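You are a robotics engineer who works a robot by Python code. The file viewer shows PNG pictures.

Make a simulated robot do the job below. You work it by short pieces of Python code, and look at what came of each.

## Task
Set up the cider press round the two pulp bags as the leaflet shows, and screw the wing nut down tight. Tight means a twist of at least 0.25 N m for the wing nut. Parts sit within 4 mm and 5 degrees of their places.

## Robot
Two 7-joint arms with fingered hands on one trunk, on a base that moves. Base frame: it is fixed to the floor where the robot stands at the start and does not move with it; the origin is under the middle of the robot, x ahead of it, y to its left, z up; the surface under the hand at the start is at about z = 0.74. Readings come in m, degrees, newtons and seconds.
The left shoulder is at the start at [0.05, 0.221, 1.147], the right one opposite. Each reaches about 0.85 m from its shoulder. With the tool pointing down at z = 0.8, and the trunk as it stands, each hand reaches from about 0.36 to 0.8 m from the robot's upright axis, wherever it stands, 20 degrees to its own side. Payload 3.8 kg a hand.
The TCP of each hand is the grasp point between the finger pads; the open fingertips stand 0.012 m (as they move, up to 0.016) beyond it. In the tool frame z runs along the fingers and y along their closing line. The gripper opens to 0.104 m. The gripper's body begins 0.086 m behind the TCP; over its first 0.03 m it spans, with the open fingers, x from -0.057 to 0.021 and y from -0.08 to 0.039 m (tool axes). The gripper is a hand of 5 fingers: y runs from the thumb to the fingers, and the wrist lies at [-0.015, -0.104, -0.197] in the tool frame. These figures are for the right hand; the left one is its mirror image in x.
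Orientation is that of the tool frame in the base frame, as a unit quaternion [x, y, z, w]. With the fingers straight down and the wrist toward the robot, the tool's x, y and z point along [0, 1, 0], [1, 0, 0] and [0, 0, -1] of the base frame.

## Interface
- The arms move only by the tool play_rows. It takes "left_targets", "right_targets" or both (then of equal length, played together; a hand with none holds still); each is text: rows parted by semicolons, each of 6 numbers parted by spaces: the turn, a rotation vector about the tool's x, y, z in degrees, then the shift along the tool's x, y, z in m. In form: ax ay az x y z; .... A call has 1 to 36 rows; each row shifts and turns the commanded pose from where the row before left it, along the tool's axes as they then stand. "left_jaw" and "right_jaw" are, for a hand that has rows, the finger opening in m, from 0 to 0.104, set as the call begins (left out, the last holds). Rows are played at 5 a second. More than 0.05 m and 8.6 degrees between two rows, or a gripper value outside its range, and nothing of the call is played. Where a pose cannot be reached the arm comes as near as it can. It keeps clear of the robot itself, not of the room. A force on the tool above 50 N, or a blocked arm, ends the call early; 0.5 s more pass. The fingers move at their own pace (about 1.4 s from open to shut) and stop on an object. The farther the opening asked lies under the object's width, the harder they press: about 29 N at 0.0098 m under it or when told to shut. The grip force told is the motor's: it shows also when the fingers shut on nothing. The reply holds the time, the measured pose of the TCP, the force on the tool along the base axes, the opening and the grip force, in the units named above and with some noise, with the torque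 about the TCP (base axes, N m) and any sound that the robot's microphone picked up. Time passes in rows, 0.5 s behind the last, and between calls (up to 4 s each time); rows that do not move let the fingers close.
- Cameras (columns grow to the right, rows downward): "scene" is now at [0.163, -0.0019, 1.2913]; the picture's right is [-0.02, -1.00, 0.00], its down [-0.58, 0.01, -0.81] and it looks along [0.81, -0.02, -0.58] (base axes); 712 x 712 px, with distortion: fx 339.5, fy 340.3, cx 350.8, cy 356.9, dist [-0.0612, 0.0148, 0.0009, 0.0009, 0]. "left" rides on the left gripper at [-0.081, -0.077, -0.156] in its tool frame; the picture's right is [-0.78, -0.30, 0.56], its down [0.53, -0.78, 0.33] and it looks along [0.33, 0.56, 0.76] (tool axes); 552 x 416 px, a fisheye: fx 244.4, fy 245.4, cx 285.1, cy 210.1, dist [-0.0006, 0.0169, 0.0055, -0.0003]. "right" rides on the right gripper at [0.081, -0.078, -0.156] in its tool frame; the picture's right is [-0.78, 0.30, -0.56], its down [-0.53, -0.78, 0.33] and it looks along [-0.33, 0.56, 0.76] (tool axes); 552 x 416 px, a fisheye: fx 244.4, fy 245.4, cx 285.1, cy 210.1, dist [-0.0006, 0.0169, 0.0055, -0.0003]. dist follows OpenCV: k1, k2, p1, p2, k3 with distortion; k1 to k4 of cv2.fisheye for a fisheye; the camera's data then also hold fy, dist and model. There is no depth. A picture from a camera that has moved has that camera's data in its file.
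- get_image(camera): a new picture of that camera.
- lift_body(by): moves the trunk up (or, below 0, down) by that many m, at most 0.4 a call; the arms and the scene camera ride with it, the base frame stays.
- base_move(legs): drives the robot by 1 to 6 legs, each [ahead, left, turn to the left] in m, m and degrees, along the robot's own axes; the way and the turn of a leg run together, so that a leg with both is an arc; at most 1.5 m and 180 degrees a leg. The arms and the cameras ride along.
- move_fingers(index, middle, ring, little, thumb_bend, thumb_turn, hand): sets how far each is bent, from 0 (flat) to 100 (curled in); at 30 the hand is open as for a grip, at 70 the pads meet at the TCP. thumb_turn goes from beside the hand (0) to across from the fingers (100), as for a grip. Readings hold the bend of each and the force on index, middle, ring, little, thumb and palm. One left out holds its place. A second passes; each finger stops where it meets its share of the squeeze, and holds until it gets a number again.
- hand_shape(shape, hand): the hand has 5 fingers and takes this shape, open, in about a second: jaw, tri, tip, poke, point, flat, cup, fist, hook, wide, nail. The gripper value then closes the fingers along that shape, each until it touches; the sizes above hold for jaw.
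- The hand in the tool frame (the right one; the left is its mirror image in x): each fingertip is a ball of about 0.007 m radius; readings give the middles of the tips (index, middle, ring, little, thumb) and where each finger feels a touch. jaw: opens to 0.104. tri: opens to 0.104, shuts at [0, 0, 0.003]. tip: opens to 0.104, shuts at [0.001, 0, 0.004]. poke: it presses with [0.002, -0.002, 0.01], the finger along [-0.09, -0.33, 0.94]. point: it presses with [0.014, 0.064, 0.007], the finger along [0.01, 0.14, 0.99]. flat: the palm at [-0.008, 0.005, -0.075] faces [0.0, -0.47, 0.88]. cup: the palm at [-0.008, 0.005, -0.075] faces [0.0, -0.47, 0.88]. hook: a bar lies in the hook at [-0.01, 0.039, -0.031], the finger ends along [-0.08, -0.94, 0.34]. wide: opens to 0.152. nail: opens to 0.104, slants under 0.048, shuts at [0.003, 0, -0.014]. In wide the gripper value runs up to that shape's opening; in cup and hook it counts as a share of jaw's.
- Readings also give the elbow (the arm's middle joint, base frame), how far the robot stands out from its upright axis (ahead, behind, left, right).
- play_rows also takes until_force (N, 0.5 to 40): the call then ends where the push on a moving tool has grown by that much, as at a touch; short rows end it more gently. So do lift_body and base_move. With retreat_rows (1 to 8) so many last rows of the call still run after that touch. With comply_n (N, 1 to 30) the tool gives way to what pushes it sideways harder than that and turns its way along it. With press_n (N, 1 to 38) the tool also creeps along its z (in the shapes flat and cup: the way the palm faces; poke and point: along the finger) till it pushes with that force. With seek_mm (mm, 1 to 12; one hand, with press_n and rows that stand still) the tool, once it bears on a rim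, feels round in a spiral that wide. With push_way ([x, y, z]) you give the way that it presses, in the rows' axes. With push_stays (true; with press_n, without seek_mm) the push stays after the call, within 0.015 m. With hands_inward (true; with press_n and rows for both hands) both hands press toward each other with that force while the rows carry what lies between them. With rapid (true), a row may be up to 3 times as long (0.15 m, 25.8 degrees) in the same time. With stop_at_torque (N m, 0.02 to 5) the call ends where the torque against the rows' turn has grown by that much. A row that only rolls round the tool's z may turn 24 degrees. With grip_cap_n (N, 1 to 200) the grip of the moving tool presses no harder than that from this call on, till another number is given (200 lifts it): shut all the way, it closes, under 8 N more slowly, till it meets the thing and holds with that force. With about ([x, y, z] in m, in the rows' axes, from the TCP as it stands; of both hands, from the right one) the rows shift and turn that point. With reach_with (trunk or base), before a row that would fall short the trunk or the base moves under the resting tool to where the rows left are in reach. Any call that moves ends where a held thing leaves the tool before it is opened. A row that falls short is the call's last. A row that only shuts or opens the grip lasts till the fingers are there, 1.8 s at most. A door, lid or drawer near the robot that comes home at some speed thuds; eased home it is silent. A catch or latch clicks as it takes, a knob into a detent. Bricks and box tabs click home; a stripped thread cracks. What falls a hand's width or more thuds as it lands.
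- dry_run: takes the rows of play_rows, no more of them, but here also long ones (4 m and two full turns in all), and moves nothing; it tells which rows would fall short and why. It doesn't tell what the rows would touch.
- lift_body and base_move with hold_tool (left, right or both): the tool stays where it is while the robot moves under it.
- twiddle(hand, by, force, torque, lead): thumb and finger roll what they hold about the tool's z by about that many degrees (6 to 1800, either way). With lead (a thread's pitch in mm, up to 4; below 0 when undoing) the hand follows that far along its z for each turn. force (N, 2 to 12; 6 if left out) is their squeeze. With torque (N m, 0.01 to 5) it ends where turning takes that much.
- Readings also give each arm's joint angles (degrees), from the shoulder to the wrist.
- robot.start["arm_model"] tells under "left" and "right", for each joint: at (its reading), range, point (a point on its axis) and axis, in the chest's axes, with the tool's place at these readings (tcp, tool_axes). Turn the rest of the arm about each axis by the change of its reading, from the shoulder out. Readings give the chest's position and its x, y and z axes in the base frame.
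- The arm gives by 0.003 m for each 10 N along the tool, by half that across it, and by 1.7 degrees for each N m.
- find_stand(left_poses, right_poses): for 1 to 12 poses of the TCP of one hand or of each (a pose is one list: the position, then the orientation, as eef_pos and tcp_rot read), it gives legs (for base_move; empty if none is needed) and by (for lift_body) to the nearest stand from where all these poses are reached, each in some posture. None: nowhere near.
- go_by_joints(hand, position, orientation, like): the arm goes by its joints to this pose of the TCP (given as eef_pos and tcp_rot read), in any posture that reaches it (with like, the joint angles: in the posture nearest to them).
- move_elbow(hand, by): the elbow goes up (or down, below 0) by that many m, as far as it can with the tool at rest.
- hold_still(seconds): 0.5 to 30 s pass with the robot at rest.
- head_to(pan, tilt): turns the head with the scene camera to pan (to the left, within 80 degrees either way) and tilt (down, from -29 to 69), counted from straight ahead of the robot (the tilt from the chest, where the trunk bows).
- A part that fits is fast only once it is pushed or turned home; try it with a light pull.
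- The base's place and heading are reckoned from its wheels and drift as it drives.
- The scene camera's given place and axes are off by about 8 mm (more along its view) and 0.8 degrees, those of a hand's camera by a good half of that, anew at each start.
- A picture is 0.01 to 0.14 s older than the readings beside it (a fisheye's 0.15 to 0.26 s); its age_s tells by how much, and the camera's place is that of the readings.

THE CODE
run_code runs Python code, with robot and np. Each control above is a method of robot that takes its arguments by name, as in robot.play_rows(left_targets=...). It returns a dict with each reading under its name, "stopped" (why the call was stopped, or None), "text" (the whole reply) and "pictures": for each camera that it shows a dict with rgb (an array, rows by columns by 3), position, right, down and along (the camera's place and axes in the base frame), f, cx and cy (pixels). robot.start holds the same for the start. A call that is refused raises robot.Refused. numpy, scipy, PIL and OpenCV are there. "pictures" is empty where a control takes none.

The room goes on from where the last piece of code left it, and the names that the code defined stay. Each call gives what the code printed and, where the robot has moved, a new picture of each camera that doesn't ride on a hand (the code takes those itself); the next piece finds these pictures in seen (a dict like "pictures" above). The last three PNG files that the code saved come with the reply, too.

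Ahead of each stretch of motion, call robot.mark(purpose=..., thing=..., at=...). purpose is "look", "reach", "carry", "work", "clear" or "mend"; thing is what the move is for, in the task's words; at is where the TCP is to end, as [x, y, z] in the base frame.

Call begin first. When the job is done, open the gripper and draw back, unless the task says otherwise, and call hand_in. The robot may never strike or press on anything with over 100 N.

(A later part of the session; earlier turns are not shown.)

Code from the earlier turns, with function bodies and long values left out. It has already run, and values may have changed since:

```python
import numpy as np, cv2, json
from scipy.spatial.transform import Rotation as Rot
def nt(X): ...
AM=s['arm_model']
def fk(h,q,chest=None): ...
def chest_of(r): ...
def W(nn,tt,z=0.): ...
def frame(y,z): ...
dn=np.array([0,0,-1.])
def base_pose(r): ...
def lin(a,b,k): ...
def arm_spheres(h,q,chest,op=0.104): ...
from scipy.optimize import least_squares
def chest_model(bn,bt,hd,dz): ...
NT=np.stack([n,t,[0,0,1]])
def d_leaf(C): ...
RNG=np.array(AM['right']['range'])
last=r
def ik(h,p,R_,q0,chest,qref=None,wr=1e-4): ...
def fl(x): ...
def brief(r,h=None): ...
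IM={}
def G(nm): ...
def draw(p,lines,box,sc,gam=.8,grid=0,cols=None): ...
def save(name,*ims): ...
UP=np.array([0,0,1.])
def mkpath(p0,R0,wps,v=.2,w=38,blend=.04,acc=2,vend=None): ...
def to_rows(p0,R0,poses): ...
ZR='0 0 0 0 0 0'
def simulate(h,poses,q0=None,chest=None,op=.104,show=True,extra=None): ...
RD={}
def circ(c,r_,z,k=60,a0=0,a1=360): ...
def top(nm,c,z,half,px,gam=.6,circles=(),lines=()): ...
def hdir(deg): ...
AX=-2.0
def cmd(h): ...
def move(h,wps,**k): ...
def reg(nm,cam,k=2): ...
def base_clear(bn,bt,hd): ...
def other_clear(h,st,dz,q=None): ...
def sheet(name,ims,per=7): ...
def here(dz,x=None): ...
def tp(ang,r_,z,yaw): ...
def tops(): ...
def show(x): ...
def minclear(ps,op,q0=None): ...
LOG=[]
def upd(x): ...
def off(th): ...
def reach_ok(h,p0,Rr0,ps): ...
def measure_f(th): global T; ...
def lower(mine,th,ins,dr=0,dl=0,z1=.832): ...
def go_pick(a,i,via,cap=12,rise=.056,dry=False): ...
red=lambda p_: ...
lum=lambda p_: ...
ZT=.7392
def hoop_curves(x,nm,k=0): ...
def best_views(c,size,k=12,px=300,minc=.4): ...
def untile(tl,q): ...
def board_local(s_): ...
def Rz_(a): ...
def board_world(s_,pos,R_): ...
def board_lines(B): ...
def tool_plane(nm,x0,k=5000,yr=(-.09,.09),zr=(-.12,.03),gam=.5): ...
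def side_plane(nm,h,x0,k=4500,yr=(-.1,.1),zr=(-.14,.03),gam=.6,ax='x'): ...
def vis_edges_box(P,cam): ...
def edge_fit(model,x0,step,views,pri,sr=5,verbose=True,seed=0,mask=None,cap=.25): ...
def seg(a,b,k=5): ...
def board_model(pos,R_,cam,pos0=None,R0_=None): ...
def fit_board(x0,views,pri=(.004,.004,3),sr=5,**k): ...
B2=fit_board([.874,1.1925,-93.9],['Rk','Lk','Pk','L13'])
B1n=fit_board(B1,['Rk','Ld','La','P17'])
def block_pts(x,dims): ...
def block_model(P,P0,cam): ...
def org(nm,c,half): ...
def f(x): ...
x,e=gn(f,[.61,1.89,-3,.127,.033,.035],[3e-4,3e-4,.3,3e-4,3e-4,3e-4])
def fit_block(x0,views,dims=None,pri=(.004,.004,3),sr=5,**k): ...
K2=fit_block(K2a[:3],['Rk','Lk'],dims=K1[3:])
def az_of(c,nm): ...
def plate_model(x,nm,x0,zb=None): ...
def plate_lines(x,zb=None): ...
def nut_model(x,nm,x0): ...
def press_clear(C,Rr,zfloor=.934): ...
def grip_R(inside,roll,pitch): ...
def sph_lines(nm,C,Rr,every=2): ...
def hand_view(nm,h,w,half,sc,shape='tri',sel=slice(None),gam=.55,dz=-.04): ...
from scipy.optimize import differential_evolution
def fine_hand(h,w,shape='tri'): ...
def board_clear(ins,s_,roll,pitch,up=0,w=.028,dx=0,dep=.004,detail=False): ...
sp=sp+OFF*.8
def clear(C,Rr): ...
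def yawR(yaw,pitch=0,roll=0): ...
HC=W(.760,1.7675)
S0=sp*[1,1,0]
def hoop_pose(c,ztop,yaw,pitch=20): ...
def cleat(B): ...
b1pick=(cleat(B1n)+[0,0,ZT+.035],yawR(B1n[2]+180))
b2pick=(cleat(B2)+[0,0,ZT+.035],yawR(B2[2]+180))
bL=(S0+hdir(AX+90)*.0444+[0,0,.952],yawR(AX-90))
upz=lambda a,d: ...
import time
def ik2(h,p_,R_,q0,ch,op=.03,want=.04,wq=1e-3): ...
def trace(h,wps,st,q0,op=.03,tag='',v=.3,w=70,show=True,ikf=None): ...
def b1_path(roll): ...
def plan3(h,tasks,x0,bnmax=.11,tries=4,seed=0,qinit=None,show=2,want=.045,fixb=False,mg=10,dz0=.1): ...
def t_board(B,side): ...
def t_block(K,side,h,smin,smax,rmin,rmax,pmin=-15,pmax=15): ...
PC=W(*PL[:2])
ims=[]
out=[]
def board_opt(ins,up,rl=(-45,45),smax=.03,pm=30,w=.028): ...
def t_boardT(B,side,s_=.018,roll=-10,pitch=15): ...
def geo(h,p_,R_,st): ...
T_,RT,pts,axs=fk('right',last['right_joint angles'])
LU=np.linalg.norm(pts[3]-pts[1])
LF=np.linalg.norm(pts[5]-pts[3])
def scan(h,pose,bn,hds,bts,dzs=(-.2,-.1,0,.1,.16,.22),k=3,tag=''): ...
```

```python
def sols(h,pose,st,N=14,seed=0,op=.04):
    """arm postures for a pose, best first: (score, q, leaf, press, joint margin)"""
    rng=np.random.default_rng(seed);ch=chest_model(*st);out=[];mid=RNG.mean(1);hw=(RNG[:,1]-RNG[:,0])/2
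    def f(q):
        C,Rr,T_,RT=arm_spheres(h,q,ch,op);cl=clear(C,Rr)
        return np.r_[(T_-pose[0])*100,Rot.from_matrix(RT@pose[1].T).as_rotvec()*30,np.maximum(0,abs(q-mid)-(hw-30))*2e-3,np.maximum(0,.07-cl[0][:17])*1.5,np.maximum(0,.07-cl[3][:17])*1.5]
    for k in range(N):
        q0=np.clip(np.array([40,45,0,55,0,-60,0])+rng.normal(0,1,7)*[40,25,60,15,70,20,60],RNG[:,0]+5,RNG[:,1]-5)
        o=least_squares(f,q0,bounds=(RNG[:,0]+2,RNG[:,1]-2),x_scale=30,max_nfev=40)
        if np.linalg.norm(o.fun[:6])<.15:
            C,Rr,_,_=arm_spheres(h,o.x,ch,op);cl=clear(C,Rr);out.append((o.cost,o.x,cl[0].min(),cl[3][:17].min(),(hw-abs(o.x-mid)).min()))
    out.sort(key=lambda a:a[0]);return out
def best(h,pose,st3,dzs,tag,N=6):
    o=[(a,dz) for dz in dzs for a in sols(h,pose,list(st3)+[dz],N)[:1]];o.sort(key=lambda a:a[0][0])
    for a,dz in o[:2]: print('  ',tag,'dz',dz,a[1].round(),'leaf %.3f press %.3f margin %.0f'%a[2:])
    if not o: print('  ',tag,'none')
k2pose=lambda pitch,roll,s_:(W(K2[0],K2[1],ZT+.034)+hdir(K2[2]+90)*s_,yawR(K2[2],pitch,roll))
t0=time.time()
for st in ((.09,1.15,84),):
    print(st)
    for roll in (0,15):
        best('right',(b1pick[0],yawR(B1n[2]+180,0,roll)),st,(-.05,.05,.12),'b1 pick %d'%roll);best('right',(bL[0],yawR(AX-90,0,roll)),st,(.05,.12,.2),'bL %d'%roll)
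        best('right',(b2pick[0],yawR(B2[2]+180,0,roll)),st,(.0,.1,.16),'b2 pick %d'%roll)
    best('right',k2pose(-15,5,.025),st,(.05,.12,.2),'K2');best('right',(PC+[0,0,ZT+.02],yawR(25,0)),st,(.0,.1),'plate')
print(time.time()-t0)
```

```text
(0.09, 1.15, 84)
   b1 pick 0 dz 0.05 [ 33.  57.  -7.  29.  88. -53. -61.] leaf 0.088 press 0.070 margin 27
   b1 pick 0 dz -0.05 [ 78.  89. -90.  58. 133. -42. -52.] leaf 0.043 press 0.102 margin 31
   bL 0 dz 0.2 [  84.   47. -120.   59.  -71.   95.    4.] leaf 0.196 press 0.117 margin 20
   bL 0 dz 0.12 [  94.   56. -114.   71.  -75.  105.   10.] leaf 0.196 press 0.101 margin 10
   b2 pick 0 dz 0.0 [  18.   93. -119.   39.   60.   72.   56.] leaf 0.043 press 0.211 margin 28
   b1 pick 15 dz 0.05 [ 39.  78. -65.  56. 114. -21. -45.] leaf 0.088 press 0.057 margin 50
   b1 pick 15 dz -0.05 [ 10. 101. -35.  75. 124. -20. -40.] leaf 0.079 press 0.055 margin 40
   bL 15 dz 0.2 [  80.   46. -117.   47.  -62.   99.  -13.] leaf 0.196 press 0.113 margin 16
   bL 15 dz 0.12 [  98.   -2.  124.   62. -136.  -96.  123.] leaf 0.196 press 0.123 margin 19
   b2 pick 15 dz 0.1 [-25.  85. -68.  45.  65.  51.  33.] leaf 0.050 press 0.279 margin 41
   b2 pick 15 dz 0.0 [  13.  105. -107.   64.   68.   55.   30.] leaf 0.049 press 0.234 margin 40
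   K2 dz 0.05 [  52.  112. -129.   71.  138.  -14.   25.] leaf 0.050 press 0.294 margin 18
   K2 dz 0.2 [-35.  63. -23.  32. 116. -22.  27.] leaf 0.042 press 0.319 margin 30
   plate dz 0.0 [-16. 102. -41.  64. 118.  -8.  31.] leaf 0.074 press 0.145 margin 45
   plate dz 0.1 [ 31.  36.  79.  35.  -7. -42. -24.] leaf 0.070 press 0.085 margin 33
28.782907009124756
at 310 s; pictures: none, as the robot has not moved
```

```python
def _rot(a,th):
    K=np.array([[0,-a[2],a[1]],[a[2],0,-a[0]],[-a[1],a[0],0]]);return np.eye(3)+np.sin(th)[:,None,None]*K+(1-np.cos(th))[:,None,None]*(K@K)
def fkv(h,Q,cp,cR):
    m=AM[h];R_=cR.copy();p_=cp.copy();pts=[];axs=[]
    for i in range(7):
        a=np.array(m['axis'][i]);a=a/np.linalg.norm(a);c=np.array(m['point'][i]);pts.append(R_@c+p_);axs.append(R_@a)
        Ri=_rot(a,np.radians(Q[:,i]-m['at'][i]));p_=np.einsum('nij,nj->ni',R_,c-Ri@c)+p_;R_=R_@Ri
    return R_@np.array(m['tcp'])+p_,R_@np.array(m['tool_axes']).T,np.stack(pts,1),np.stack(axs,1)
def ikv(h,Q,cp,cR,P,Rt,it=3,lam=.01,cap=15):
    for k in range(it):
        T_,RT,pts,axs=fkv(h,Q,cp,cR);e=np.hstack([P-T_,.3*Rot.from_matrix(Rt@RT.transpose(0,2,1)).as_rotvec()])
        J=np.concatenate([np.cross(axs,T_[:,None]-pts),.3*axs],2).transpose(0,2,1)
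        dq=np.degrees(np.einsum('nji,nj->ni',J,np.linalg.solve(J@J.transpose(0,2,1)+lam**2*np.eye(6),e[...,None])[...,0]));dq*=np.minimum(1,cap/np.maximum(abs(dq).max(1),1e-9))[:,None]
        Q=np.clip(Q+dq,RNG[:,0]+1,RNG[:,1]-1)
    T_,RT,pts,axs=fkv(h,Q,cp,cR);e=np.hstack([P-T_,.3*Rot.from_matrix(Rt@RT.transpose(0,2,1)).as_rotvec()])
    return Q,np.linalg.norm(e,axis=1),pts,axs
RR=np.array([.055]*6+[.05,.04,.035,.032,.032,.032,.032,.032,.038,.038,.038])
def link_clear(pts,axs):
    u=np.linspace(0,1,6)[None,:,None];v=np.linspace(0,1,10)[None,1:,None]
    C=np.concatenate([pts[:,[1]]*(1-u)+pts[:,[3]]*u,pts[:,[3]]*(1-v)+pts[:,[5]]*v,pts[:,[5]]+axs[:,[5]]*.035,pts[:,[5]]-axs[:,[5]]*.035],1);N=len(C);C=C.reshape(-1,3);Rr=np.tile(RR,N)
    Xn=C@NT.T;S_=nt(sp);r_=np.hypot(Xn[:,0]-S_[0],Xn[:,1]-S_[1])
    a=d_leaf(C)-Rr;b=np.minimum(np.hypot(np.maximum(0,r_-.106),np.maximum(0,Xn[:,2]-.983)),np.hypot(np.maximum(0,r_-.01),np.maximum(0,Xn[:,2]-1.054)))-Rr
    return a.reshape(N,-1).min(1),b.reshape(N,-1).min(1),(Xn[:,2]-.79-Rr).reshape(N,-1).min(1)
def chests(ST): a=[chest_model(*s_) for s_ in ST];return np.array([x[0] for x in a]),np.array([x[1] for x in a])
def follow(h,Q,cp,cR,wps,v=.25,w=50):
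    """min-norm continuation of many postures along one path; gives the worst of each figure"""
    N=len(Q);st=dict(err=np.zeros(N),leaf=np.ones(N),press=np.ones(N),table=np.ones(N),mg=np.ones(N)*99,dq=np.zeros(N))
    for p_,R_ in mkpath(*wps[0],wps[1:],v,w,acc=0):
        Qn,e,pts,axs=ikv(h,Q,cp,cR,p_[None],R_[None]);a,b,c=link_clear(pts,axs);st['err']=np.maximum(st['err'],e);st['dq']=np.maximum(st['dq'],abs(Qn-Q).max(1));Q=Qn
        for k,x_ in (('leaf',a),('press',b),('table',c),('mg',np.minimum(Q-RNG[:,0],RNG[:,1]-Q).min(1))): st[k]=np.minimum(st[k],x_)
    return Q,st
def merit(st): return np.minimum.reduce([st['leaf'],st['press'],st['table'],st['mg']/400,.06-st['err']*20,(45-st['dq'])/400])
def seeds(h,ST,pose,seed=0):
    rng=np.random.default_rng(seed);cp,cR=chests(ST);Q=np.clip(np.array([40,55,0,55,0,0,0])+rng.normal(0,1,(len(ST),7))*[45,30,75,15,75,60,75],RNG[:,0]+5,RNG[:,1]-5)
    Q,e,_,_=ikv(h,Q,cp,cR,pose[0][None],pose[1][None],it=30,lam=.03);Q,e,_,_=ikv(h,Q,cp,cR,pose[0][None],pose[1][None],it=3);ok=e<1e-3;return np.array(ST)[ok],Q[ok],cp[ok],cR[ok]
def path_board(B,side,roll,pitch=2):
    e=AX+90*side;a=(cleat(B)+[0,0,ZT+.036],yawR(B[2]+180,pitch,roll));b=(S0+hdir(e)*.0444+[0,0,.953],yawR(e+180,pitch,roll));far=nt(a[0])[1]<1.3
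    mid=[(W(.80,1.27,.93),yawR(85 if side<0 else 60,pitch,roll))] if far else []
    mid+=[(W(.66,1.40,1.04),b[1])] if side<0 else [(W(.73,1.52,1.03),yawR(0,pitch,roll)),(W(.62,1.56,1.04),yawR(-65,pitch,roll))]
    return [upz(a,.06),a,upz(a,.06)]+mid+[upz(b,.09),b,upz(b,.12)]
rng=np.random.default_rng(0);N=5000
ST=np.stack([np.full(N,.085),rng.uniform(1.1,1.45,N),rng.uniform(40,88,N),rng.uniform(-.1,.2,N)],1);ST=ST[[base_clear(*s_[:3]).min()>.07 for s_ in ST]]
def study(h,wps,tag,ST,k=3):
    S_,Q0,cp,cR=seeds(h,ST,wps[0])
    if not len(S_): print(tag,'no start');return
    Q,st=follow(h,Q0,cp,cR,wps);m=merit(st);o=np.argsort(-m)
    print(tag,len(S_),'good',(m>.03).sum())
    for i in o[:k]: print('   ',S_[i].round(2),'m %.3f'%m[i],Q0[i].round(),Q[i].round(),{k_:round(float(v_[i]),3) for k_,v_ in st.items() if k_!='table'})
    return S_,Q0,Q,m
t0=time.time();RS={}
for nm,B in (('b1',B1n),('b2',B2)):
    for side in (1,-1):
        for roll in (0,15): RS[nm,side,roll]=study('right',path_board(B,side,roll),'%s side %d roll %d'%(nm,side,roll),ST,2)
print(time.time()-t0)
```

```text
b1 side 1 roll 0 2413 good 0
    [ 0.08  1.44 86.69  0.01] m 0.013 [  81.   56.  115.   70.  -54. -100. -127.] [  83.  -11.   60.  134. -131.  -94.   47.] {'err': 0.0, 'leaf': 0.208, 'press': 0.037, 'mg': 5.346, 'dq': 15.209}
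    [ 0.08  1.41 80.45  0.06] m 0.012 [  12.  105.  -79.   67. -148.  -44. -115.] [ 34. 128. -35. 128. -60. 109.   6.] {'err': 0.0, 'leaf': 0.206, 'press': 0.078, 'mg': 4.725, 'dq': 14.295}
b1 side 1 roll 15 3191 good 0
    [ 0.08  1.4  86.87  0.07] m 0.029 [ 112.   57.  123.   82.  -68.  -67. -154.] [156.   0. 122. 122.  -4.  74. -66.] {'err': 0.0, 'leaf': 0.211, 'press': 0.041, 'mg': 11.778, 'dq': 15.003}
    [ 0.08  1.38 86.63  0.04] m 0.018 [ 101.   46.  118.   85.  -57.  -78. -147.] [ 100.  -15.   81.  119. -141.  -96.   63.] {'err': 0.0, 'leaf': 0.208, 'press': 0.042, 'mg': 7.237, 'dq': 33.175}
b1 side -1 roll 0 2413 good 20
    [ 0.08  1.25 42.05 -0.08] m 0.051 [ 104.   33. -101.   35.  129.  -56.  -52.] [ 146.   69. -102.  114.  114.  -70.    3.] {'err': 0.0, 'leaf': 0.056, 'press': 0.077, 'mg': 20.352, 'dq': 15.867}
    [ 0.08  1.24 43.32 -0.07] m 0.050 [ 103.   35. -103.   35.  130.  -55.  -52.] [ 147.   70. -104.  115.  113.  -69.    3.] {'err': 0.0, 'leaf': 0.057, 'press': 0.078, 'mg': 19.874, 'dq': 15.871}
b1 side -1 roll 15 3191 good 27
    [ 0.08  1.19 41.49 -0.04] m 0.050 [  98.   24. -103.   33.  117.  -41.  -49.] [ 146.   57. -112.  117.   97.  -59.   11.] {'err': 0.0, 'leaf': 0.078, 'press': 0.055, 'mg': 20.049, 'dq': 17.705}
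    [ 0.08  1.19 45.35 -0.02] m 0.046 [ 85.  28. -74.  34.  91. -45. -46.] [106.  63. -72. 120.  81. -75.  12.] {'err': 0.0, 'leaf': 0.061, 'press': 0.053, 'mg': 18.33, 'dq': 18.609}
b2 side 1 roll 0 1138 good 0
    [ 0.08  1.18 84.15  0.06] m -0.355 [   5.   83. -133.   26.   85.   83.   58.] [-25. 146.  -3.  87. 146. -99. 171.] {'err': 0.021, 'leaf': 0.027, 'press': 0.105, 'mg': 1.0, 'dq': 40.232}
    [ 0.08  1.16 83.93  0.03] m -0.370 [   7.   94. -112.   39.   64.   76.   57.] [ -27.  146.    2.   80.  145. -105.  171.] {'err': 0.021, 'leaf': 0.034, 'press': 0.104, 'mg': 1.0, 'dq': 20.238}
b2 side 1 roll 15 2541 good 0
    [ 0.08  1.24 72.94  0.03] m 0.004 [  29.  107. -105.   59.   42.   54.   40.] [ -29.  138.   19.   83.  141. -113.  171.] {'err': 0.0, 'leaf': 0.043, 'press': 0.09, 'mg': 1.44, 'dq': 18.697}
    [ 0.08  1.35 59.4   0.04] m -0.029 [  6.  95. -72.  42.  26.  62.  47.] [ -31.  137.   28.   94.  137. -112.  171.] {'err': 0.004, 'leaf': 0.017, 'press': 0.088, 'mg': 1.0, 'dq': 24.345}
b2 side -1 roll 0 1138 good 0
    [ 0.08  1.16 60.1  -0.  ] m 0.021 [ 47.  89. -63.  49. 148. -62. -86.] [ 63.  77. -30. 120.  89. -78.  12.] {'err': 0.0, 'leaf': 0.021, 'press': 0.148, 'mg': 12.937, 'dq': 10.909}
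    [ 0.08  1.12 63.26  0.04] m 0.021 [ 25.  81. -41.  42. 143. -60. -87.] [ -1. 122.   6. 118. 114. -35.   6.] {'err': 0.0, 'leaf': 0.021, 'press': 0.148, 'mg': 17.587, 'dq': 13.8}
b2 side -1 roll 15 2541 good 1
    [ 0.08  1.12 75.21  0.15] m 0.035 [  4.  84. -69.  45.  30.  39.  47.] [ -5. 127. -19. 130.  48. -26.  61.] {'err': 0.0, 'leaf': 0.037, 'press': 0.141, 'mg': 14.079, 'dq': 22.69}
    [ 0.08  1.12 79.21  0.16] m 0.026 [  29.   84. -113.   44.   55.   45.   38.] [ -4. 137. -28. 133.  29. -19.  86.] {'err': 0.001, 'leaf': 0.036, 'press': 0.142, 'mg': 10.405, 'dq': 25.368}
30.090779542922974
at 310 s; pictures: none, as the robot has not moved
```

```python
def rpose(c,yaw,pitch,roll,s_):
    """right hand: roll>0 and s>0 towards the little finger"""
    return c-frame(hdir(yaw),dn)[:,0]*s_,yawR(yaw,pitch,-roll)
def path_b2T(roll=10,pitch=15,s_=.017):
    a=rpose(cleat(B2)+[0,0,ZT+.033],B2[2],pitch,roll,s_);b=rpose(S0+hdir(AX+90)*.0444+[0,0,.95],AX+90,pitch,roll,s_)
    return [upz(a,.06),a,upz(a,.06),rpose(W(.80,1.32,.93),-30,pitch,roll,0),rpose(W(.70,1.47,1.05),55,pitch,roll,0),upz(b,.1),b,upz(b,.12)]
def path_b1F(roll=0):
    a=rpose(cleat(B1n)+[0,0,ZT+.036],B1n[2]+180,2,roll,0);b=rpose(S0+hdir(AX-90)*.0444+[0,0,.953],AX+90,2,roll,0)
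    return [upz(a,.06),a,upz(a,.06),(W(.76,1.46,1.03),b[1]),upz(b,.09),b,upz(b,.12)]
def path_K2(roll=45,pitch=-8,s_=.03):
    a=(W(K2[0],K2[1],ZT+.03)+hdir(K2[2]+90)*s_,yawR(K2[2],pitch,roll));b=(S0+hdir(AX)*.0295+hdir(AX+90)*s_+[0,0,.986],yawR(AX,pitch,roll))
    return [(a[0]+W(0,.1,.08),a[1]),upz(a,.04),a,upz(a,.04),(W(.80,1.27,.88),a[1]),(W(.72,1.42,1.04),b[1]),upz(b,.05),b,(b[0]+W(0,.04,.09),b[1])]
def path_plate(yaw=15):
    a=(PC+[0,0,ZT+.02],yawR(yaw));b=(S0+[0,0,1.016],yawR(yaw+10))
    return [upz(a,.06),a,upz(a,.06),(W(.72,1.42,1.09),b[1]),upz(b,.07),b,upz(b,.08)]
rng=np.random.default_rng(1);N=5000
ST=np.stack([np.full(N,.085),rng.uniform(1.15,1.5,N),rng.uniform(30,85,N),rng.uniform(-.12,.2,N)],1);ST=ST[[base_clear(*s_[:3]).min()>.07 for s_ in ST]]
RS={}
for tag,wp in (('b1F0',path_b1F(0)),('b1F12',path_b1F(12)),('b2T',path_b2T()),('K2 45',path_K2()),('K2 55',path_K2(55,0,.035)),('K2 top',path_K2(8,-15,.024)),('plate',path_plate())):
    RS[tag]=study('right',wp,tag,ST,4)
```

```text
b1F0 2533 good 41
    [ 0.08  1.19 49.37 -0.08] m 0.052 [ 103.   36. -101.   32.  128.  -55.  -50.] [ 147.   70. -104.  113.  110.  -70.    8.] {'err': 0.0, 'leaf': 0.052, 'press': 0.082, 'mg': 21.488, 'dq': 14.498}
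    [ 0.08  1.19 54.12 -0.03] m 0.044 [  95.   41. -100.   31.  131.  -52.  -54.] [ 139.   79. -104.  119.  103.  -69.    9.] {'err': 0.0, 'leaf': 0.07, 'press': 0.074, 'mg': 17.666, 'dq': 13.943}
    [ 0.08  1.26 45.39 -0.04] m 0.040 [  98.   39. -104.   37.  133.  -52.  -55.] [ 145.   78. -108.  121.  109.  -68.    3.] {'err': 0.0, 'leaf': 0.074, 'press': 0.078, 'mg': 16.166, 'dq': 14.008}
    [ 0.08  1.28 43.55 -0.04] m 0.038 [  99.   41. -102.   41.  131.  -53.  -55.] [ 142.   79. -103.  121.  111.  -70.    1.] {'err': 0.0, 'leaf': 0.071, 'press': 0.08, 'mg': 15.253, 'dq': 13.911}
b1F12 1674 good 43
    [ 0.08  1.29 42.93 -0.12] m 0.043 [106.  38. -91.  30. 129. -73. -51.] [139.  75. -86. 109. 124. -82.   3.] {'err': 0.0, 'leaf': 0.043, 'press': 0.061, 'mg': 23.286, 'dq': 16.519}
    [ 0.08  1.41 46.1  -0.11] m 0.042 [-41. 125.  23.  56.  -9.  63. 113.] [ 64. 124. -22. 116. -27.  77. 154.] {'err': 0.0, 'leaf': 0.102, 'press': 0.065, 'mg': 16.795, 'dq': 18.434}
    [ 0.08  1.45 47.25 -0.09] m 0.040 [100.  73. -91.  57. 131. -72. -57.] [129. 109. -70. 118. 131. -98. -11.] {'err': 0.0, 'leaf': 0.082, 'press': 0.042, 'mg': 16.043, 'dq': 13.501}
    [ 0.08  1.46 44.25 -0.04] m 0.040 [  98.   63. -102.   47.  140.  -69.  -65.] [133. 110. -85. 121. 127. -93. -15.] {'err': 0.0, 'leaf': 0.112, 'press': 0.045, 'mg': 15.84, 'dq': 14.109}
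b2T 2629 good 26
    [ 0.08  1.18 77.81  0.06] m 0.037 [ 52.  85. -90.  56.  75. -91. 153.] [ 58. 116. -60. 122. 116. -27.  -6.] {'err': 0.0, 'leaf': 0.053, 'press': 0.037, 'mg': 18.346, 'dq': 28.54}
    [ 0.08  1.39 66.84  0.12] m 0.035 [ 31.  79. -83.  45.  73. -74. 145.] [ 64. 130. -83. 130. -32.  28. 125.] {'err': 0.0, 'leaf': 0.107, 'press': 0.041, 'mg': 14.135, 'dq': 23.718}
    [ 0.08  1.25 76.27  0.06] m 0.035 [  78.   92. -120.   62.   75.  -86.  152.] [ 78. 125. -76. 128. 120. -34. -15.] {'err': 0.0, 'leaf': 0.08, 'press': 0.035, 'mg': 14.381, 'dq': 28.676}
    [ 0.08  1.22 78.41  0.06] m 0.034 [ 19.  32.  63.  61. -52. -99. 103.] [  3.  33.  49. 126.  68. -96.  -8.] {'err': 0.0, 'leaf': 0.076, 'press': 0.034, 'mg': 16.051, 'dq': 11.908}
K2 45 3452 good 0
    [ 0.08  1.49 58.29  0.05] m 0.015 [ -8. 103. -54.  68.  68. -47.  61.] [ -14.  138.   12.  122.  100. -103.   89.] {'err': 0.0, 'leaf': 0.015, 'press': 0.037, 'mg': 8.923, 'dq': 15.24}
    [ 0.08  1.36 83.91  0.06] m 0.015 [ -6. 107. -92.  75.  90. -29.  74.] [ -2. 141. -16. 119. 108. -97.  91.] {'err': 0.0, 'leaf': 0.041, 'press': 0.038, 'mg': 5.879, 'dq': 17.888}
    [ 0.08  1.4  68.24  0.02] m 0.011 [   1.  115.  -71.   80. -104.   44. -112.] [ -8. 143.   7. 115. -72. 105. -94.] {'err': 0.0, 'leaf': 0.024, 'press': 0.037, 'mg': 4.204, 'dq': 9.116}
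    [ 0.08  1.43 61.82 -0.01] m 0.009 [  6. 116. -65.  81.  73. -49.  62.] [  -6.  143.   13.  116.  108. -108.   83.] {'err': 0.0, 'leaf': 0.017, 'press': 0.037, 'mg': 3.755, 'dq': 9.274}
K2 55 3476 good 0
    [ 0.08  1.16 77.17  0.12] m 0.003 [  43.   15.   89.   58. -107.  -54.   18.] [  76.  -14.   64.   40. -126. -104.   28.] {'err': 0.001, 'leaf': 0.01, 'press': 0.003, 'mg': 1.0, 'dq': 13.613}
    [ 0.08  1.23 75.12  0.15] m 0.000 [ 13.  23.  57.  54. -63. -69.  23.] [  48.   -8.   21.   65.  -90. -114.   15.] {'err': 0.002, 'leaf': 0.0, 'press': 0.004, 'mg': 1.0, 'dq': 22.62}
    [ 0.08  1.35 81.37  0.12] m 0.000 [ -43.   94.  -44.   68. -115.   50.  -93.] [-35. 144.   0. 109. -76.  97. -86.] {'err': 0.0, 'leaf': 0.024, 'press': 0.0, 'mg': 3.438, 'dq': 18.144}
    [ 0.08  1.41 82.71  0.05] m -0.000 [ -6. 105. -93.  78.  65. -35.  94.] [   0.  138.  -16.  128.   99. -106.   91.] {'err': 0.0, 'leaf': 0.048, 'press': -0.0, 'mg': 4.669, 'dq': 12.193}
K2 top 3586 good 8
    [ 0.08  1.2  76.84  0.17] m 0.041 [-22.  97. -54.  66. 111. -20.  59.] [-41. 129.  19.  98.  97. -73. 108.] {'err': 0.0, 'leaf': 0.043, 'press': 0.109, 'mg': 16.455, 'dq': 27.5}
    [ 0.08  1.19 82.38  0.03] m 0.041 [  47.  124. -101.   84.  -79.   34. -126.] [ -3. 124.   7. 104. -78.  91. -79.] {'err': 0.0, 'leaf': 0.041, 'press': 0.109, 'mg': 16.367, 'dq': 11.43}
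    [ 0.08  1.22 70.36  0.11] m 0.038 [ -6. 104. -60.  73. 104. -27.  60.] [-37. 132.  27.  99.  99. -80. 104.] {'err': 0.0, 'leaf': 0.044, 'press': 0.109, 'mg': 15.248, 'dq': 20.009}
    [ 0.08  1.22 56.5   0.12] m 0.037 [  82.   83. -117.   66.   77.  -48.   60.] [ 106.   41. -106.   85.   81.  -97.   99.] {'err': 0.0, 'leaf': 0.037, 'press': 0.109, 'mg': 18.464, 'dq': 15.985}
plate 2999 good 18
    [ 0.08  1.34 31.32 -0.  ] m 0.042 [  89.   39. -101.   40.   83.  -39.   26.] [129.  53. -96. 122.  80. -87.  75.] {'err': 0.0, 'leaf': 0.056, 'press': 0.111, 'mg': 16.98, 'dq': 14.908}
    [ 0.08  1.22 54.75  0.07] m 0.041 [  69.   55.  -85.   42. -113.   37. -138.] [  96.   64.  -78.  124. -120.   99.  -96.] {'err': 0.0, 'leaf': 0.053, 'press': 0.112, 'mg': 16.308, 'dq': 17.396}
    [ 0.08  1.2  60.22  0.  ] m 0.040 [ 104.   70. -126.   62.   75.  -37.   54.] [ 139.   65. -109.  122.   77.  -96.   86.] {'err': 0.0, 'leaf': 0.04, 'press': 0.112, 'mg': 17.72, 'dq': 10.204}
    [ 0.08  1.3  31.9  -0.03] m 0.040 [ 103.   35. -123.   43.   96.  -37.   32.] [ 154.   40. -118.  115.   94.  -74.   76.] {'err': 0.0, 'leaf': 0.043, 'press': 0.112, 'mg': 15.888, 'dq': 12.455}
at 310 s; pictures: none, as the robot has not moved
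```

```python
def seeds_near(h,ST,pose,q,sd,seed=0):
    rng=np.random.default_rng(seed);cp,cR=chests(ST);Q=np.clip(np.array(q)+rng.normal(0,1,(len(ST),7))*sd,RNG[:,0]+5,RNG[:,1]-5)
    Q,e,_,_=ikv(h,Q,cp,cR,pose[0][None],pose[1][None],it=25,lam=.03);Q,e,_,_=ikv(h,Q,cp,cR,pose[0][None],pose[1][None],it=3);ok=e<1e-3;return np.array(ST)[ok],Q[ok],cp[ok],cR[ok]
grid=[(bt,hd) for bt in (1.16,1.21,1.26) for hd in (50,58,66,74)];dzs=(-.04,.02,.08,.14);M=40
ST=np.array([[.085,bt,hd,dz] for bt,hd in grid for dz in dzs for k in range(M)])
tasks={'b1':(path_b1F(0),[85,55,-95,40,120,-50,-50]),'b2':(path_b2T(),[70,75,-100,50,70,-85,145]),'K2':(path_K2(8,-15,.024),[60,85,-105,65,80,-40,60]),'pl':(path_plate(),[85,60,-105,50,75,-37,45])}
TB={}
for tag,(wp,q) in tasks.items():
    S_,Q0,cp,cR=seeds_near('right',ST,wp[0],q,np.array([30,20,30,10,25,10,20]));Q,st=follow('right',Q0,cp,cR,wp);m=merit(st);TB[tag]=(S_,Q0,Q,m,st)
for bt,hd in grid:
    line=''
    for tag,(S_,Q0,Q,m,st) in TB.items():
        line+=' | '+tag+' '+' '.join('%3d'%max(-99,round(1e3*max(list(m[(abs(S_[:,1:]-[bt,hd,dz])<1e-6).all(1)])+[-1]))) for dz in dzs)
    print(bt,hd,line)
```

```text
1.16 50  | b1 -99 -99 -99 -99 | b2   7 -99 -99 -99 | K2   0  18  32  27 | pl  21 -99 -99 -99
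1.16 58  | b1  45 -99 -99 -99 | b2   7  26 -99 -99 | K2  -8  18  35  39 | pl  26  39 -99 -99
1.16 66  | b1  35 -54 -99 -99 | b2   8  34 -99 -99 | K2   3   8  28  42 | pl  21  44  54 -99
1.16 74  | b1  25  27 -99 -99 | b2   2  31  36 -99 | K2  30  36  15  30 | pl   9  26  38 -99
1.21 50  | b1  46 -99 -99 -99 | b2  13  33 -99 -99 | K2  -4  16  31  28 | pl  27  42 -99 -99
1.21 58  | b1  32  -4 -99 -99 | b2  13  34 -99 -99 | K2 -14  14  35  38 | pl  26  43  48 -99
1.21 66  | b1  21  24 -99 -99 | b2   7  33  36 -99 | K2  22  26  18  39 | pl  18  27  31 -99
1.21 74  | b1  13  14  20 -99 | b2  23  35  38 -99 | K2  24  40  44   4 | pl  16  12  16 -25
1.26 50  | b1  32 -75 -99 -99 | b2  19  34 -99 -99 | K2  -9  14  29  23 | pl  31  37 -99 -99
1.26 58  | b1  20  23 -99 -99 | b2  17  32  35 -99 | K2  16   4  27  34 | pl  24  21  25 -99
1.26 66  | b1  11  12  18 -99 | b2  12  33  35 -99 | K2  23  37   5  22 | pl  11   6  10 -99
1.26 74  | b1   5   5  10 -99 | b2  25  32  35 -99 | K2  18  33   9 -99 | pl -99 -99 -99   2
at 310 s; pictures: none, as the robot has not moved
```

```python
def hoop_pose(c,ztop,yaw,pitch=20): return c*[1,1,0]-hdir(yaw)*.0952+[0,0,ztop-.0087],yawR(yaw,pitch)
hy=0;hpick=hoop_pose(HC,.773,hy);hplace=hoop_pose(S0,.993,5)
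p0,Rr0=cmd('left');w1=[(p0+[0,0,.056],Rr0),tp(170,.125,1.03,15),(W(.55,1.69,1.02),yawR(0,12)),upz(hpick,.16)]
ps=mkpath(p0,Rr0,w1,[.12,.22,.22,.2],w=41);Q=simulate('left',ps[2:],op=.04);print(minclear(ps[2:],.04),reach_ok('left',p0,Rr0,ps)[:30])
bp,bh=base_pose(last)
for dz in (.14,.1,.06):
    st=[*nt(bp)[:2],bh+44,dz];ch=chest_model(*st);q,e=ik('left',*upz(hpick,.16-(.213-dz)),Q[-1],ch)
    Qh,s_=follow('left',q[None],ch[0][None],ch[1][None],[upz(hpick,.16-(.213-dz)),hpick]);Qp,s2=follow('left',Qh,ch[0][None],ch[1][None],[hpick,upz(hpick,.1),(W(.56,1.66,1.10),hpick[1]),upz(hplace,.14),hplace])
    print(dz,Qh.round(),Qp.round(),{k:v.round(3) for k,v in s2.items()},other_clear('right',st[:3],dz))
```

```text
sim 14 rows; end q [ 26.  49. -44.  75.   7. -26.  59.] err 0.0 clear leaf/wall/table/spindle [0.147 0.331 0.165 0.021]
(np.float64(0.0206), np.float64(0.0163)) every row is in reach
left fin
0.14 [[ 24.  36. -38.  57.  -9. -14.  64.]] [[  39.   29.  -72.  122.  -13. -100.   81.]] {'err': array([0.005]), 'leaf': array([0.456]), 'press': array([0.156]), 'table': array([0.11]), 'mg': array([1.]), 'dq': array([13.241])} (array([0.5633, 1.1632, 1.0732]), [0.078, 0.381, 0.31, 0.25])
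0.1 [[ 24.  45. -40.  70.  -2. -21.  63.]] [[  48.   30.  -74.  127.   -6. -106.   83.]] {'err': array([0.045]), 'leaf': array([0.457]), 'press': array([0.156]), 'table': array([0.11]), 'mg': array([1.]), 'dq': array([11.871])} (array([0.5653, 1.1629, 1.016 ]), [0.042, 0.378, 0.261, 0.217])
0.06 [[ 24.  52. -40.  82.   3. -27.  63.]] [[  63.   31.  -79.  131.    6. -112.   89.]] {'err': array([0.078]), 'leaf': array([0.459]), 'press': array([0.155]), 'table': array([0.11]), 'mg': array([1.]), 'dq': array([12.123])} (array([0.5668, 1.1627, 0.9548]), [0.01, 0.376, 0.198, 0.192])
at 310 s; pictures: scene
```

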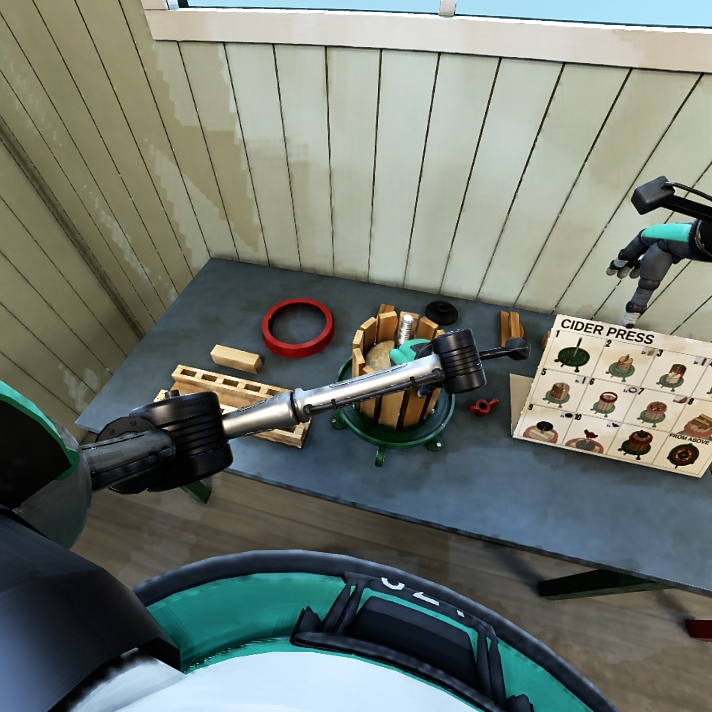

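```python
chn=chest_of(last)
for dz,ch in ((.213,chn),(.18,here(.18))):
  for py in (0,-20,-40):
    hplace=hoop_pose(S0,.993,py);q,e=ik('left',*upz(hpick,.1),Q[-1],ch)
    Qh,s_=follow('left',q[None],ch[0][None],ch[1][None],[upz(hpick,.1),hpick]);Qp,s2=follow('left',Qh,ch[0][None],ch[1][None],[hpick,upz(hpick,.1),(W(.57,1.69,1.10),yawR(py/2,20)),upz(hplace,.14),hplace])
    print(dz,py,Qh.round(),s_['err'].round(4),Qp.round(),{k:v.round(3) for k,v in s2.items()})
```

```text
0.213 0 [[ 39.  13.   0.   5. -29.  14.  37.]] [0.0215] [[  28.   59.  -25.  127. -113.   65. -125.]] {'err': array([1.332]), 'leaf': array([0.552]), 'press': array([0.171]), 'table': array([0.259]), 'mg': array([1.]), 'dq': array([45.])}
0.213 -20 [[ 39.  13.   0.   5. -29.  14.  37.]] [0.0215] [[   6.   46.  -30.  132. -161.   55. -139.]] {'err': array([1.328]), 'leaf': array([0.552]), 'press': array([0.171]), 'table': array([0.26]), 'mg': array([1.]), 'dq': array([45.])}
0.213 -40 [[ 39.  13.   0.   5. -29.  14.  37.]] [0.0215] [[  43.   40.  -11.   73.  -66.   97. -171.]] {'err': array([1.324]), 'leaf': array([0.551]), 'press': array([0.171]), 'table': array([0.26]), 'mg': array([1.]), 'dq': array([45.])}
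0.18 0 [[ 26.  26. -30.  39. -20.  -4.  63.]] [0.0001] [[ 31.  33. -70. 120. -17. -88.  80.]] {'err': array([0.]), 'leaf': array([0.471]), 'press': array([0.162]), 'table': array([0.106]), 'mg': array([9.619]), 'dq': array([18.345])}
0.18 -20 [[ 26.  26. -30.  39. -20.  -4.  63.]] [0.0001] [[ 25.  49. -61. 126.  -7. -61.  67.]] {'err': array([0.]), 'leaf': array([0.518]), 'press': array([0.166]), 'table': array([0.107]), 'mg': array([4.995]), 'dq': array([18.668])}
0.18 -40 [[ 26.  26. -30.  39. -20.  -4.  63.]] [0.0001] [[ 27.  62. -57. 122.  17. -33.  45.]] {'err': array([0.]), 'leaf': array([0.55]), 'press': array([0.166]), 'table': array([0.108]), 'mg': array([10.241]), 'dq': array([19.003])}
at 310 s; pictures: none, as the robot has not moved
```

```python
hy=-10;hpick=hoop_pose(HC,.773,hy);hplace=hoop_pose(S0,.993,AX-60)
p0,Rr0=cmd('left');w1=[(p0+[0,0,.056],Rr0),tp(170,.125,1.03,15),(W(.55,1.69,1.01),yawR(-3,12)),upz(hpick,.105)]
ps=mkpath(p0,Rr0,w1,[.12,.22,.22,.2],w=41);Q=simulate('left',ps[2:],op=.04);g=minclear(ps[2:],.04);tx=reach_ok('left',p0,Rr0,ps);print(g,tx[:21])
ch=here(.163);q,e=ik('left',*upz(hpick,.055),Q[-1],ch)
Qh,s_=follow('left',q[None],ch[0][None],ch[1][None],[upz(hpick,.055),hpick]);Qp,s2=follow('left',Qh,ch[0][None],ch[1][None],[hpick,upz(hpick,.1),(W(.6,1.74,1.10),yawR(-40,20)),upz(hplace,.14),hplace])
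print(Qh.round(),s_['err'].round(4),Qp.round(),{k:v.round(3) for k,v in s2.items()})
assert tx.startswith('every') and g[0]>.015 and g[1]>.01 and s2['err'][0]<.001 and s_['err'][0]<.001
robot.mark(purpose='reach',thing='hoop',at=fl(hpick[0]))
x=upd(robot.play_rows(left_targets=';'.join([ZR]+to_rows(p0,Rr0,ps)),left_jaw=.04));assert not x['stopped'],x['stopped']
x=upd(robot.lift_body(by=-.05));brief(x)
reg('Lk','left',2);reg('Pk','scene',3);reg('Rk','right',2)
def hoop_lines(c,ztop=None,R_=np.eye(3),hp=None):
    o=np.zeros(3);ztop=.773 if ztop is None else ztop
    return [l@R_.T+c*[1,1,0]+[0,0,ztop] for l in (circ(o,.1009,0),circ(o,.0843,0),circ(o,.1061,-.0338))]
save('a.png',draw(G('Lk'),hoop_lines(HC),(150,60,450,360),3,gam=.7))
save('b.png',top('Pk',S0,.979,.115,700,lines=tops()),top('Rk',S0,.979,.115,700,lines=tops()))
```

```text
sim 15 rows; end q [ 34.  47. -59.  57.  19.  -4.  50.] err 0.0 clear leaf/wall/table/spindle [0.111 0.328 0.11  0.021]
(np.float64(0.0206), np.float64(0.0162)) every row is in reach
[[ 35.  37. -58.  39.  15.   6.  48.]] [0.] [[  80.   66. -108.  108.  119.  -11.  -47.]] {'err': array([0.004]), 'leaf': array([0.555]), 'press': array([0.177]), 'table': array([0.114]), 'mg': array([21.72]), 'dq': array([41.914])}
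Traceback (most recent call last):
  File "code173", line 7, in <module>
    assert tx.startswith('every') and g[0]>.015 and g[1]>.01 and s2['err'][0]<.001 and s_['err'][0]<.001
           ^^^^^^^^^^^^^^^^^^^^^^^^^^^^^^^^^^^^^^^^^^^^^^^^^^^^^^^^^^^^^^^^^^^^^^^^^^^^^^^^^^^^^^^^^^^^^
AssertionError
at 310 s; pictures: scene
```

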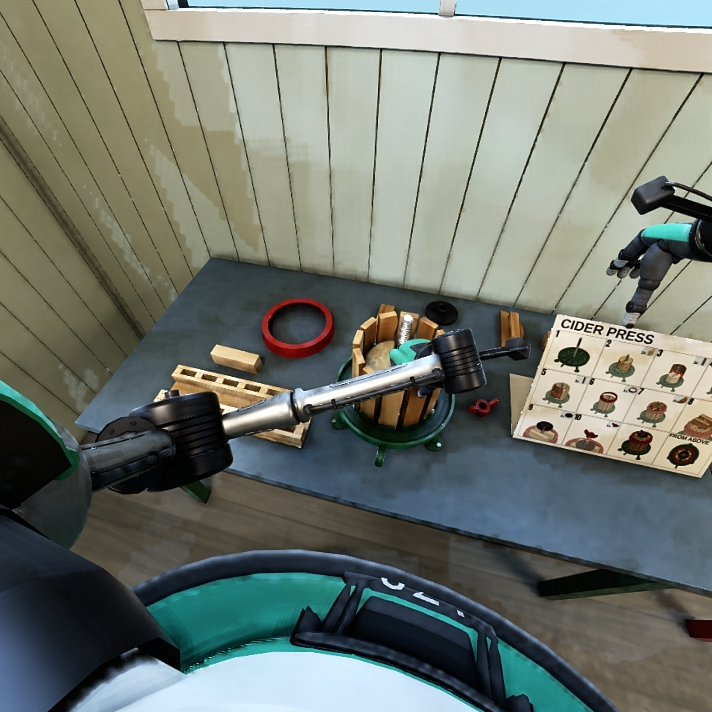

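```python
out=[]
for dz in (.16,.13,.10):
  for hy in (0,12,25):
    hpick=hoop_pose(HC,.773,hy);w1=[(p0+[0,0,.056],Rr0),tp(170,.125,1.03,18),(W(.55,1.67,1.01),yawR(hy,12)),upz(hpick,.055+.213-dz)]
    Q1,s0=follow('left',np.array([last['left_joint angles']]),chn[0][None],chn[1][None],[(p0,Rr0)]+w1);ch=here(dz);cp,cR=ch[0][None],ch[1][None]
    a=upz(hpick,.055);Q2,e,_,_=ikv('left',Q1,cp,cR,a[0][None],a[1][None],it=8);Qh,s_=follow('left',Q2,cp,cR,[a,hpick])
    for py in (-5,-20,-35,-50):
        hplace=hoop_pose(S0,.993,py);Qp,s2=follow('left',Qh,cp,cR,[hpick,upz(hpick,.1),(W(.6,1.69,1.10),yawR((py+hy)/2,20)),upz(hplace,.13),hplace])
        out.append((min(merit(s2)[0],merit(s_)[0],merit(s0)[0]+.02),dz,hy,py,Qh[0].round(),Qp[0].round(),s2['mg'].round(),s2['dq'].round()))
out.sort(key=lambda a:-a[0])
for o in out[:8]: print(o)
```

```text
(np.float64(0.041330707750624175), 0.16, 0, -50, array([ 25.,  32., -37.,  49., -15., -10.,  66.]), array([ 38.,  67., -64., 119.,  45., -23.,  20.]), array([17.]), array([15.]))
(np.float64(0.04066922134199814), 0.16, 12, -50, array([ 28.,  30., -44.,  51., -26., -27.,  88.]), array([ 32.,  65., -57., 119.,  47., -25.,  16.]), array([16.]), array([14.]))
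(np.float64(0.04010694163439208), 0.16, 25, -50, array([ 34.,  23., -52.,  45., -25., -41.,  98.]), array([ 30.,  65., -54., 119.,  48., -26.,  14.]), array([16.]), array([16.]))
(np.float64(0.03740778738670279), 0.13, 0, -50, array([ 24.,  39., -40.,  60.,  -7., -16.,  64.]), array([ 37.,  69., -58., 123.,  49., -27.,  18.]), array([15.]), array([12.]))
(np.float64(0.036747730345584845), 0.13, 12, -50, array([ 27.,  35., -45.,  62., -18., -32.,  83.]), array([ 32.,  67., -52., 123.,  50., -29.,  15.]), array([15.]), array([12.]))
(np.float64(0.03618401503105133), 0.13, 25, -50, array([ 32.,  29., -50.,  57., -20., -47.,  92.]), array([ 30.,  66., -49., 123.,  51., -30.,  14.]), array([14.]), array([12.]))
(np.float64(0.032022918683638935), 0.1, 25, -50, array([ 32.,  33., -48.,  68., -16., -52.,  88.]), array([ 30.,  68., -44., 127.,  54., -34.,  14.]), array([13.]), array([13.]))
(np.float64(0.032022833123080685), 0.1, 12, -50, array([ 26.,  40., -44.,  72., -13., -37.,  79.]), array([ 32.,  69., -47., 127.,  53., -33.,  15.]), array([13.]), array([12.]))
at 310 s; pictures: none, as the robot has not moved
```

```python
hy=12;hpick=hoop_pose(HC,.773,hy);PY=-55;hplace=hoop_pose(S0,.993,PY)
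p0,Rr0=cmd('left');w1=[(p0+[0,0,.056],Rr0),tp(170,.125,1.03,18),(W(.55,1.67,1.01),yawR(hy,12)),upz(hpick,.11)]
ps=mkpath(p0,Rr0,w1,[.12,.22,.22,.2],w=41);Q=simulate('left',ps[2:],op=.04);g=minclear(ps[2:],.04);tx=reach_ok('left',p0,Rr0,ps);print(g,tx[:21])
assert tx.startswith('every') and g[0]>.015 and g[1]>.01
robot.mark(purpose='reach',thing='hoop',at=fl(hpick[0]))
x=upd(robot.play_rows(left_targets=';'.join([ZR]+to_rows(p0,Rr0,ps)),left_jaw=.04));assert not x['stopped'],x['stopped']
x=upd(robot.lift_body(by=-.055));brief(x)
reg('Lk','left',2);reg('Pk','scene',3);reg('Rk','right',2)
def hoop_lines(c,ztop=None,R_=np.eye(3)):
    o=np.zeros(3);ztop=.773 if ztop is None else ztop
    return [l@R_.T+c*[1,1,0]+[0,0,ztop] for l in (circ(o,.1009,0),circ(o,.0843,0),circ(o,.1061,-.0338))]
save('a.png',draw(G('Lk'),hoop_lines(HC),(150,60,450,360),3,gam=.7))
save('b.png',top('Pk',S0,.979,.115,700,lines=tops()),top('Rk',S0,.979,.115,700,lines=tops()))
```

```text
sim 14 rows; end q [ 28.  38. -47.  66. -12. -35.  79.] err 0.0 clear leaf/wall/table/spindle [0.115 0.328 0.115 0.021]
(np.float64(0.0207), np.float64(0.0173)) every row is in reach
t 316.0 stopped None base [0.0308 1.4737] -8.100000000000001 chest [1.0283, 1.0597, 1.3115]
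left nt [0.6664 1.7476 0.8207] F [0.5, -0.7, -0.1] M [-0.02, -0.01, -0.01] w 0.0398 g 0.1 [0.1, 0.1, 0.1, 0.0, 0.0, 0.1] q [16.5, 22.5, -14.1, 67.4, -14.7, -30.9, 49.4]
right nt [0.5613 1.1647 1.1047] F [0.0, 0.1, 0.4] M [-0.01, 0.0, 0.01] w 0.1038 g 0.1 [0.0, 0.1, 0.0, 0.0, 0.0, 0.1] q [38.7, 20.2, -11.7, 98.2, 20.2, -94.3, 13.8]
at 316 s; pictures: scene, a.png, b.png
```

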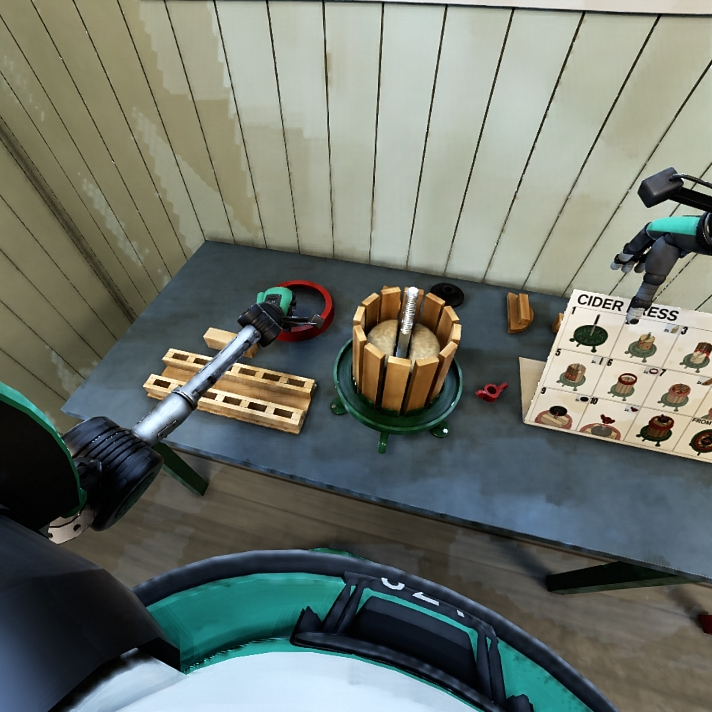

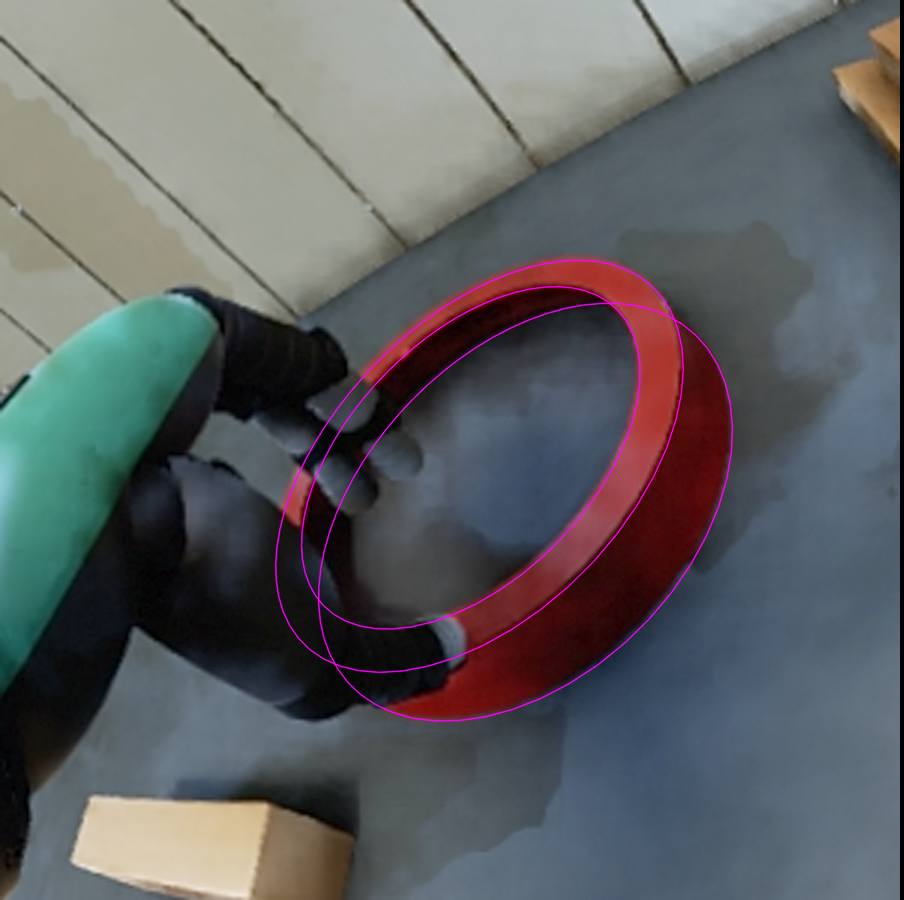

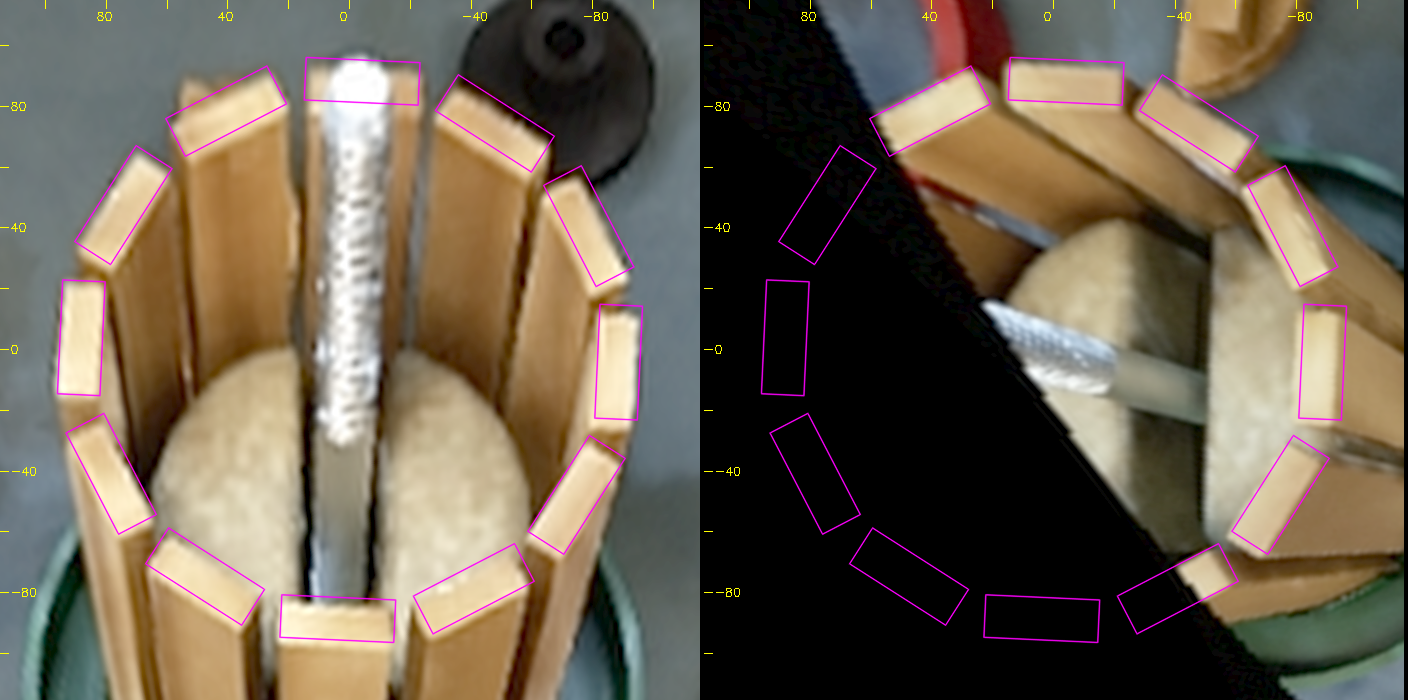

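```python
print([l['left_joint angles'] for l in LOG[-2:]])
x=move('left',[hpick],v=.07,until_force=6);assert not x['stopped'] and max(x['left_finger forces'])<1
x=upd(robot.play_rows(left_targets=ZR,left_jaw=0.,grip_cap_n=18));show(x)
if x['left_finger forces'][4]<14: x=upd(robot.play_rows(left_targets=ZR));show(x)
print(x['left_fingertips'],x['left_moment'])
reg('Lk','left',2)
save('a.png',draw(G('Lk'),hoop_lines(HC),(150,60,450,360),3,gam=.6))
```

```text
[[27.0, 38.1, -45.7, 66.2, -12.4, -34.3, 78.7], [16.5, 22.5, -14.1, 67.4, -14.7, -30.9, 49.4]]
t 318.9 stopped None base [0.0307 1.4738] -8.100000000000001 chest [1.0283, 1.0597, 1.3117]
left nt [0.6654 1.7464 0.7642] F [-0.3, 0.1, 0.2] M [0.01, -0.01, 0.0] w 0.0398 g 0.1 [0.0, 0.0, 0.1, 0.0, 0.0, 0.0] q [20.2, 15.8, -10.2, 51.4, -28.3, -20.0, 55.9]
  * left joints allow a turn about the tool's z of [30.0, -60.0]
   off target mm [-1.5 -1.3 -0.1] deg 0.29
321.8 [64.0, 65.0, 100.0, 100.0, 67.0, 100.0] [10.6, 7.4, 0.0, 0.1, 17.7, 0.0] [[-0.0102, 0.0154, -0.0034], [0.0086, 0.0158, -0.0036], [0.0001, -0.0056, 0.0041]] [0.5, -0.1, -0.6]
[[-0.008, 0.0142, 0.0033], [0.0089, 0.0152, 0.003], [0.0245, -0.0047, -0.0653], [0.0378, -0.0064, -0.0703], [-0.0009, -0.0089, 0.0028]] [0.12, 0.29, 0.06]
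at 322 s; pictures: scene, a.png
```

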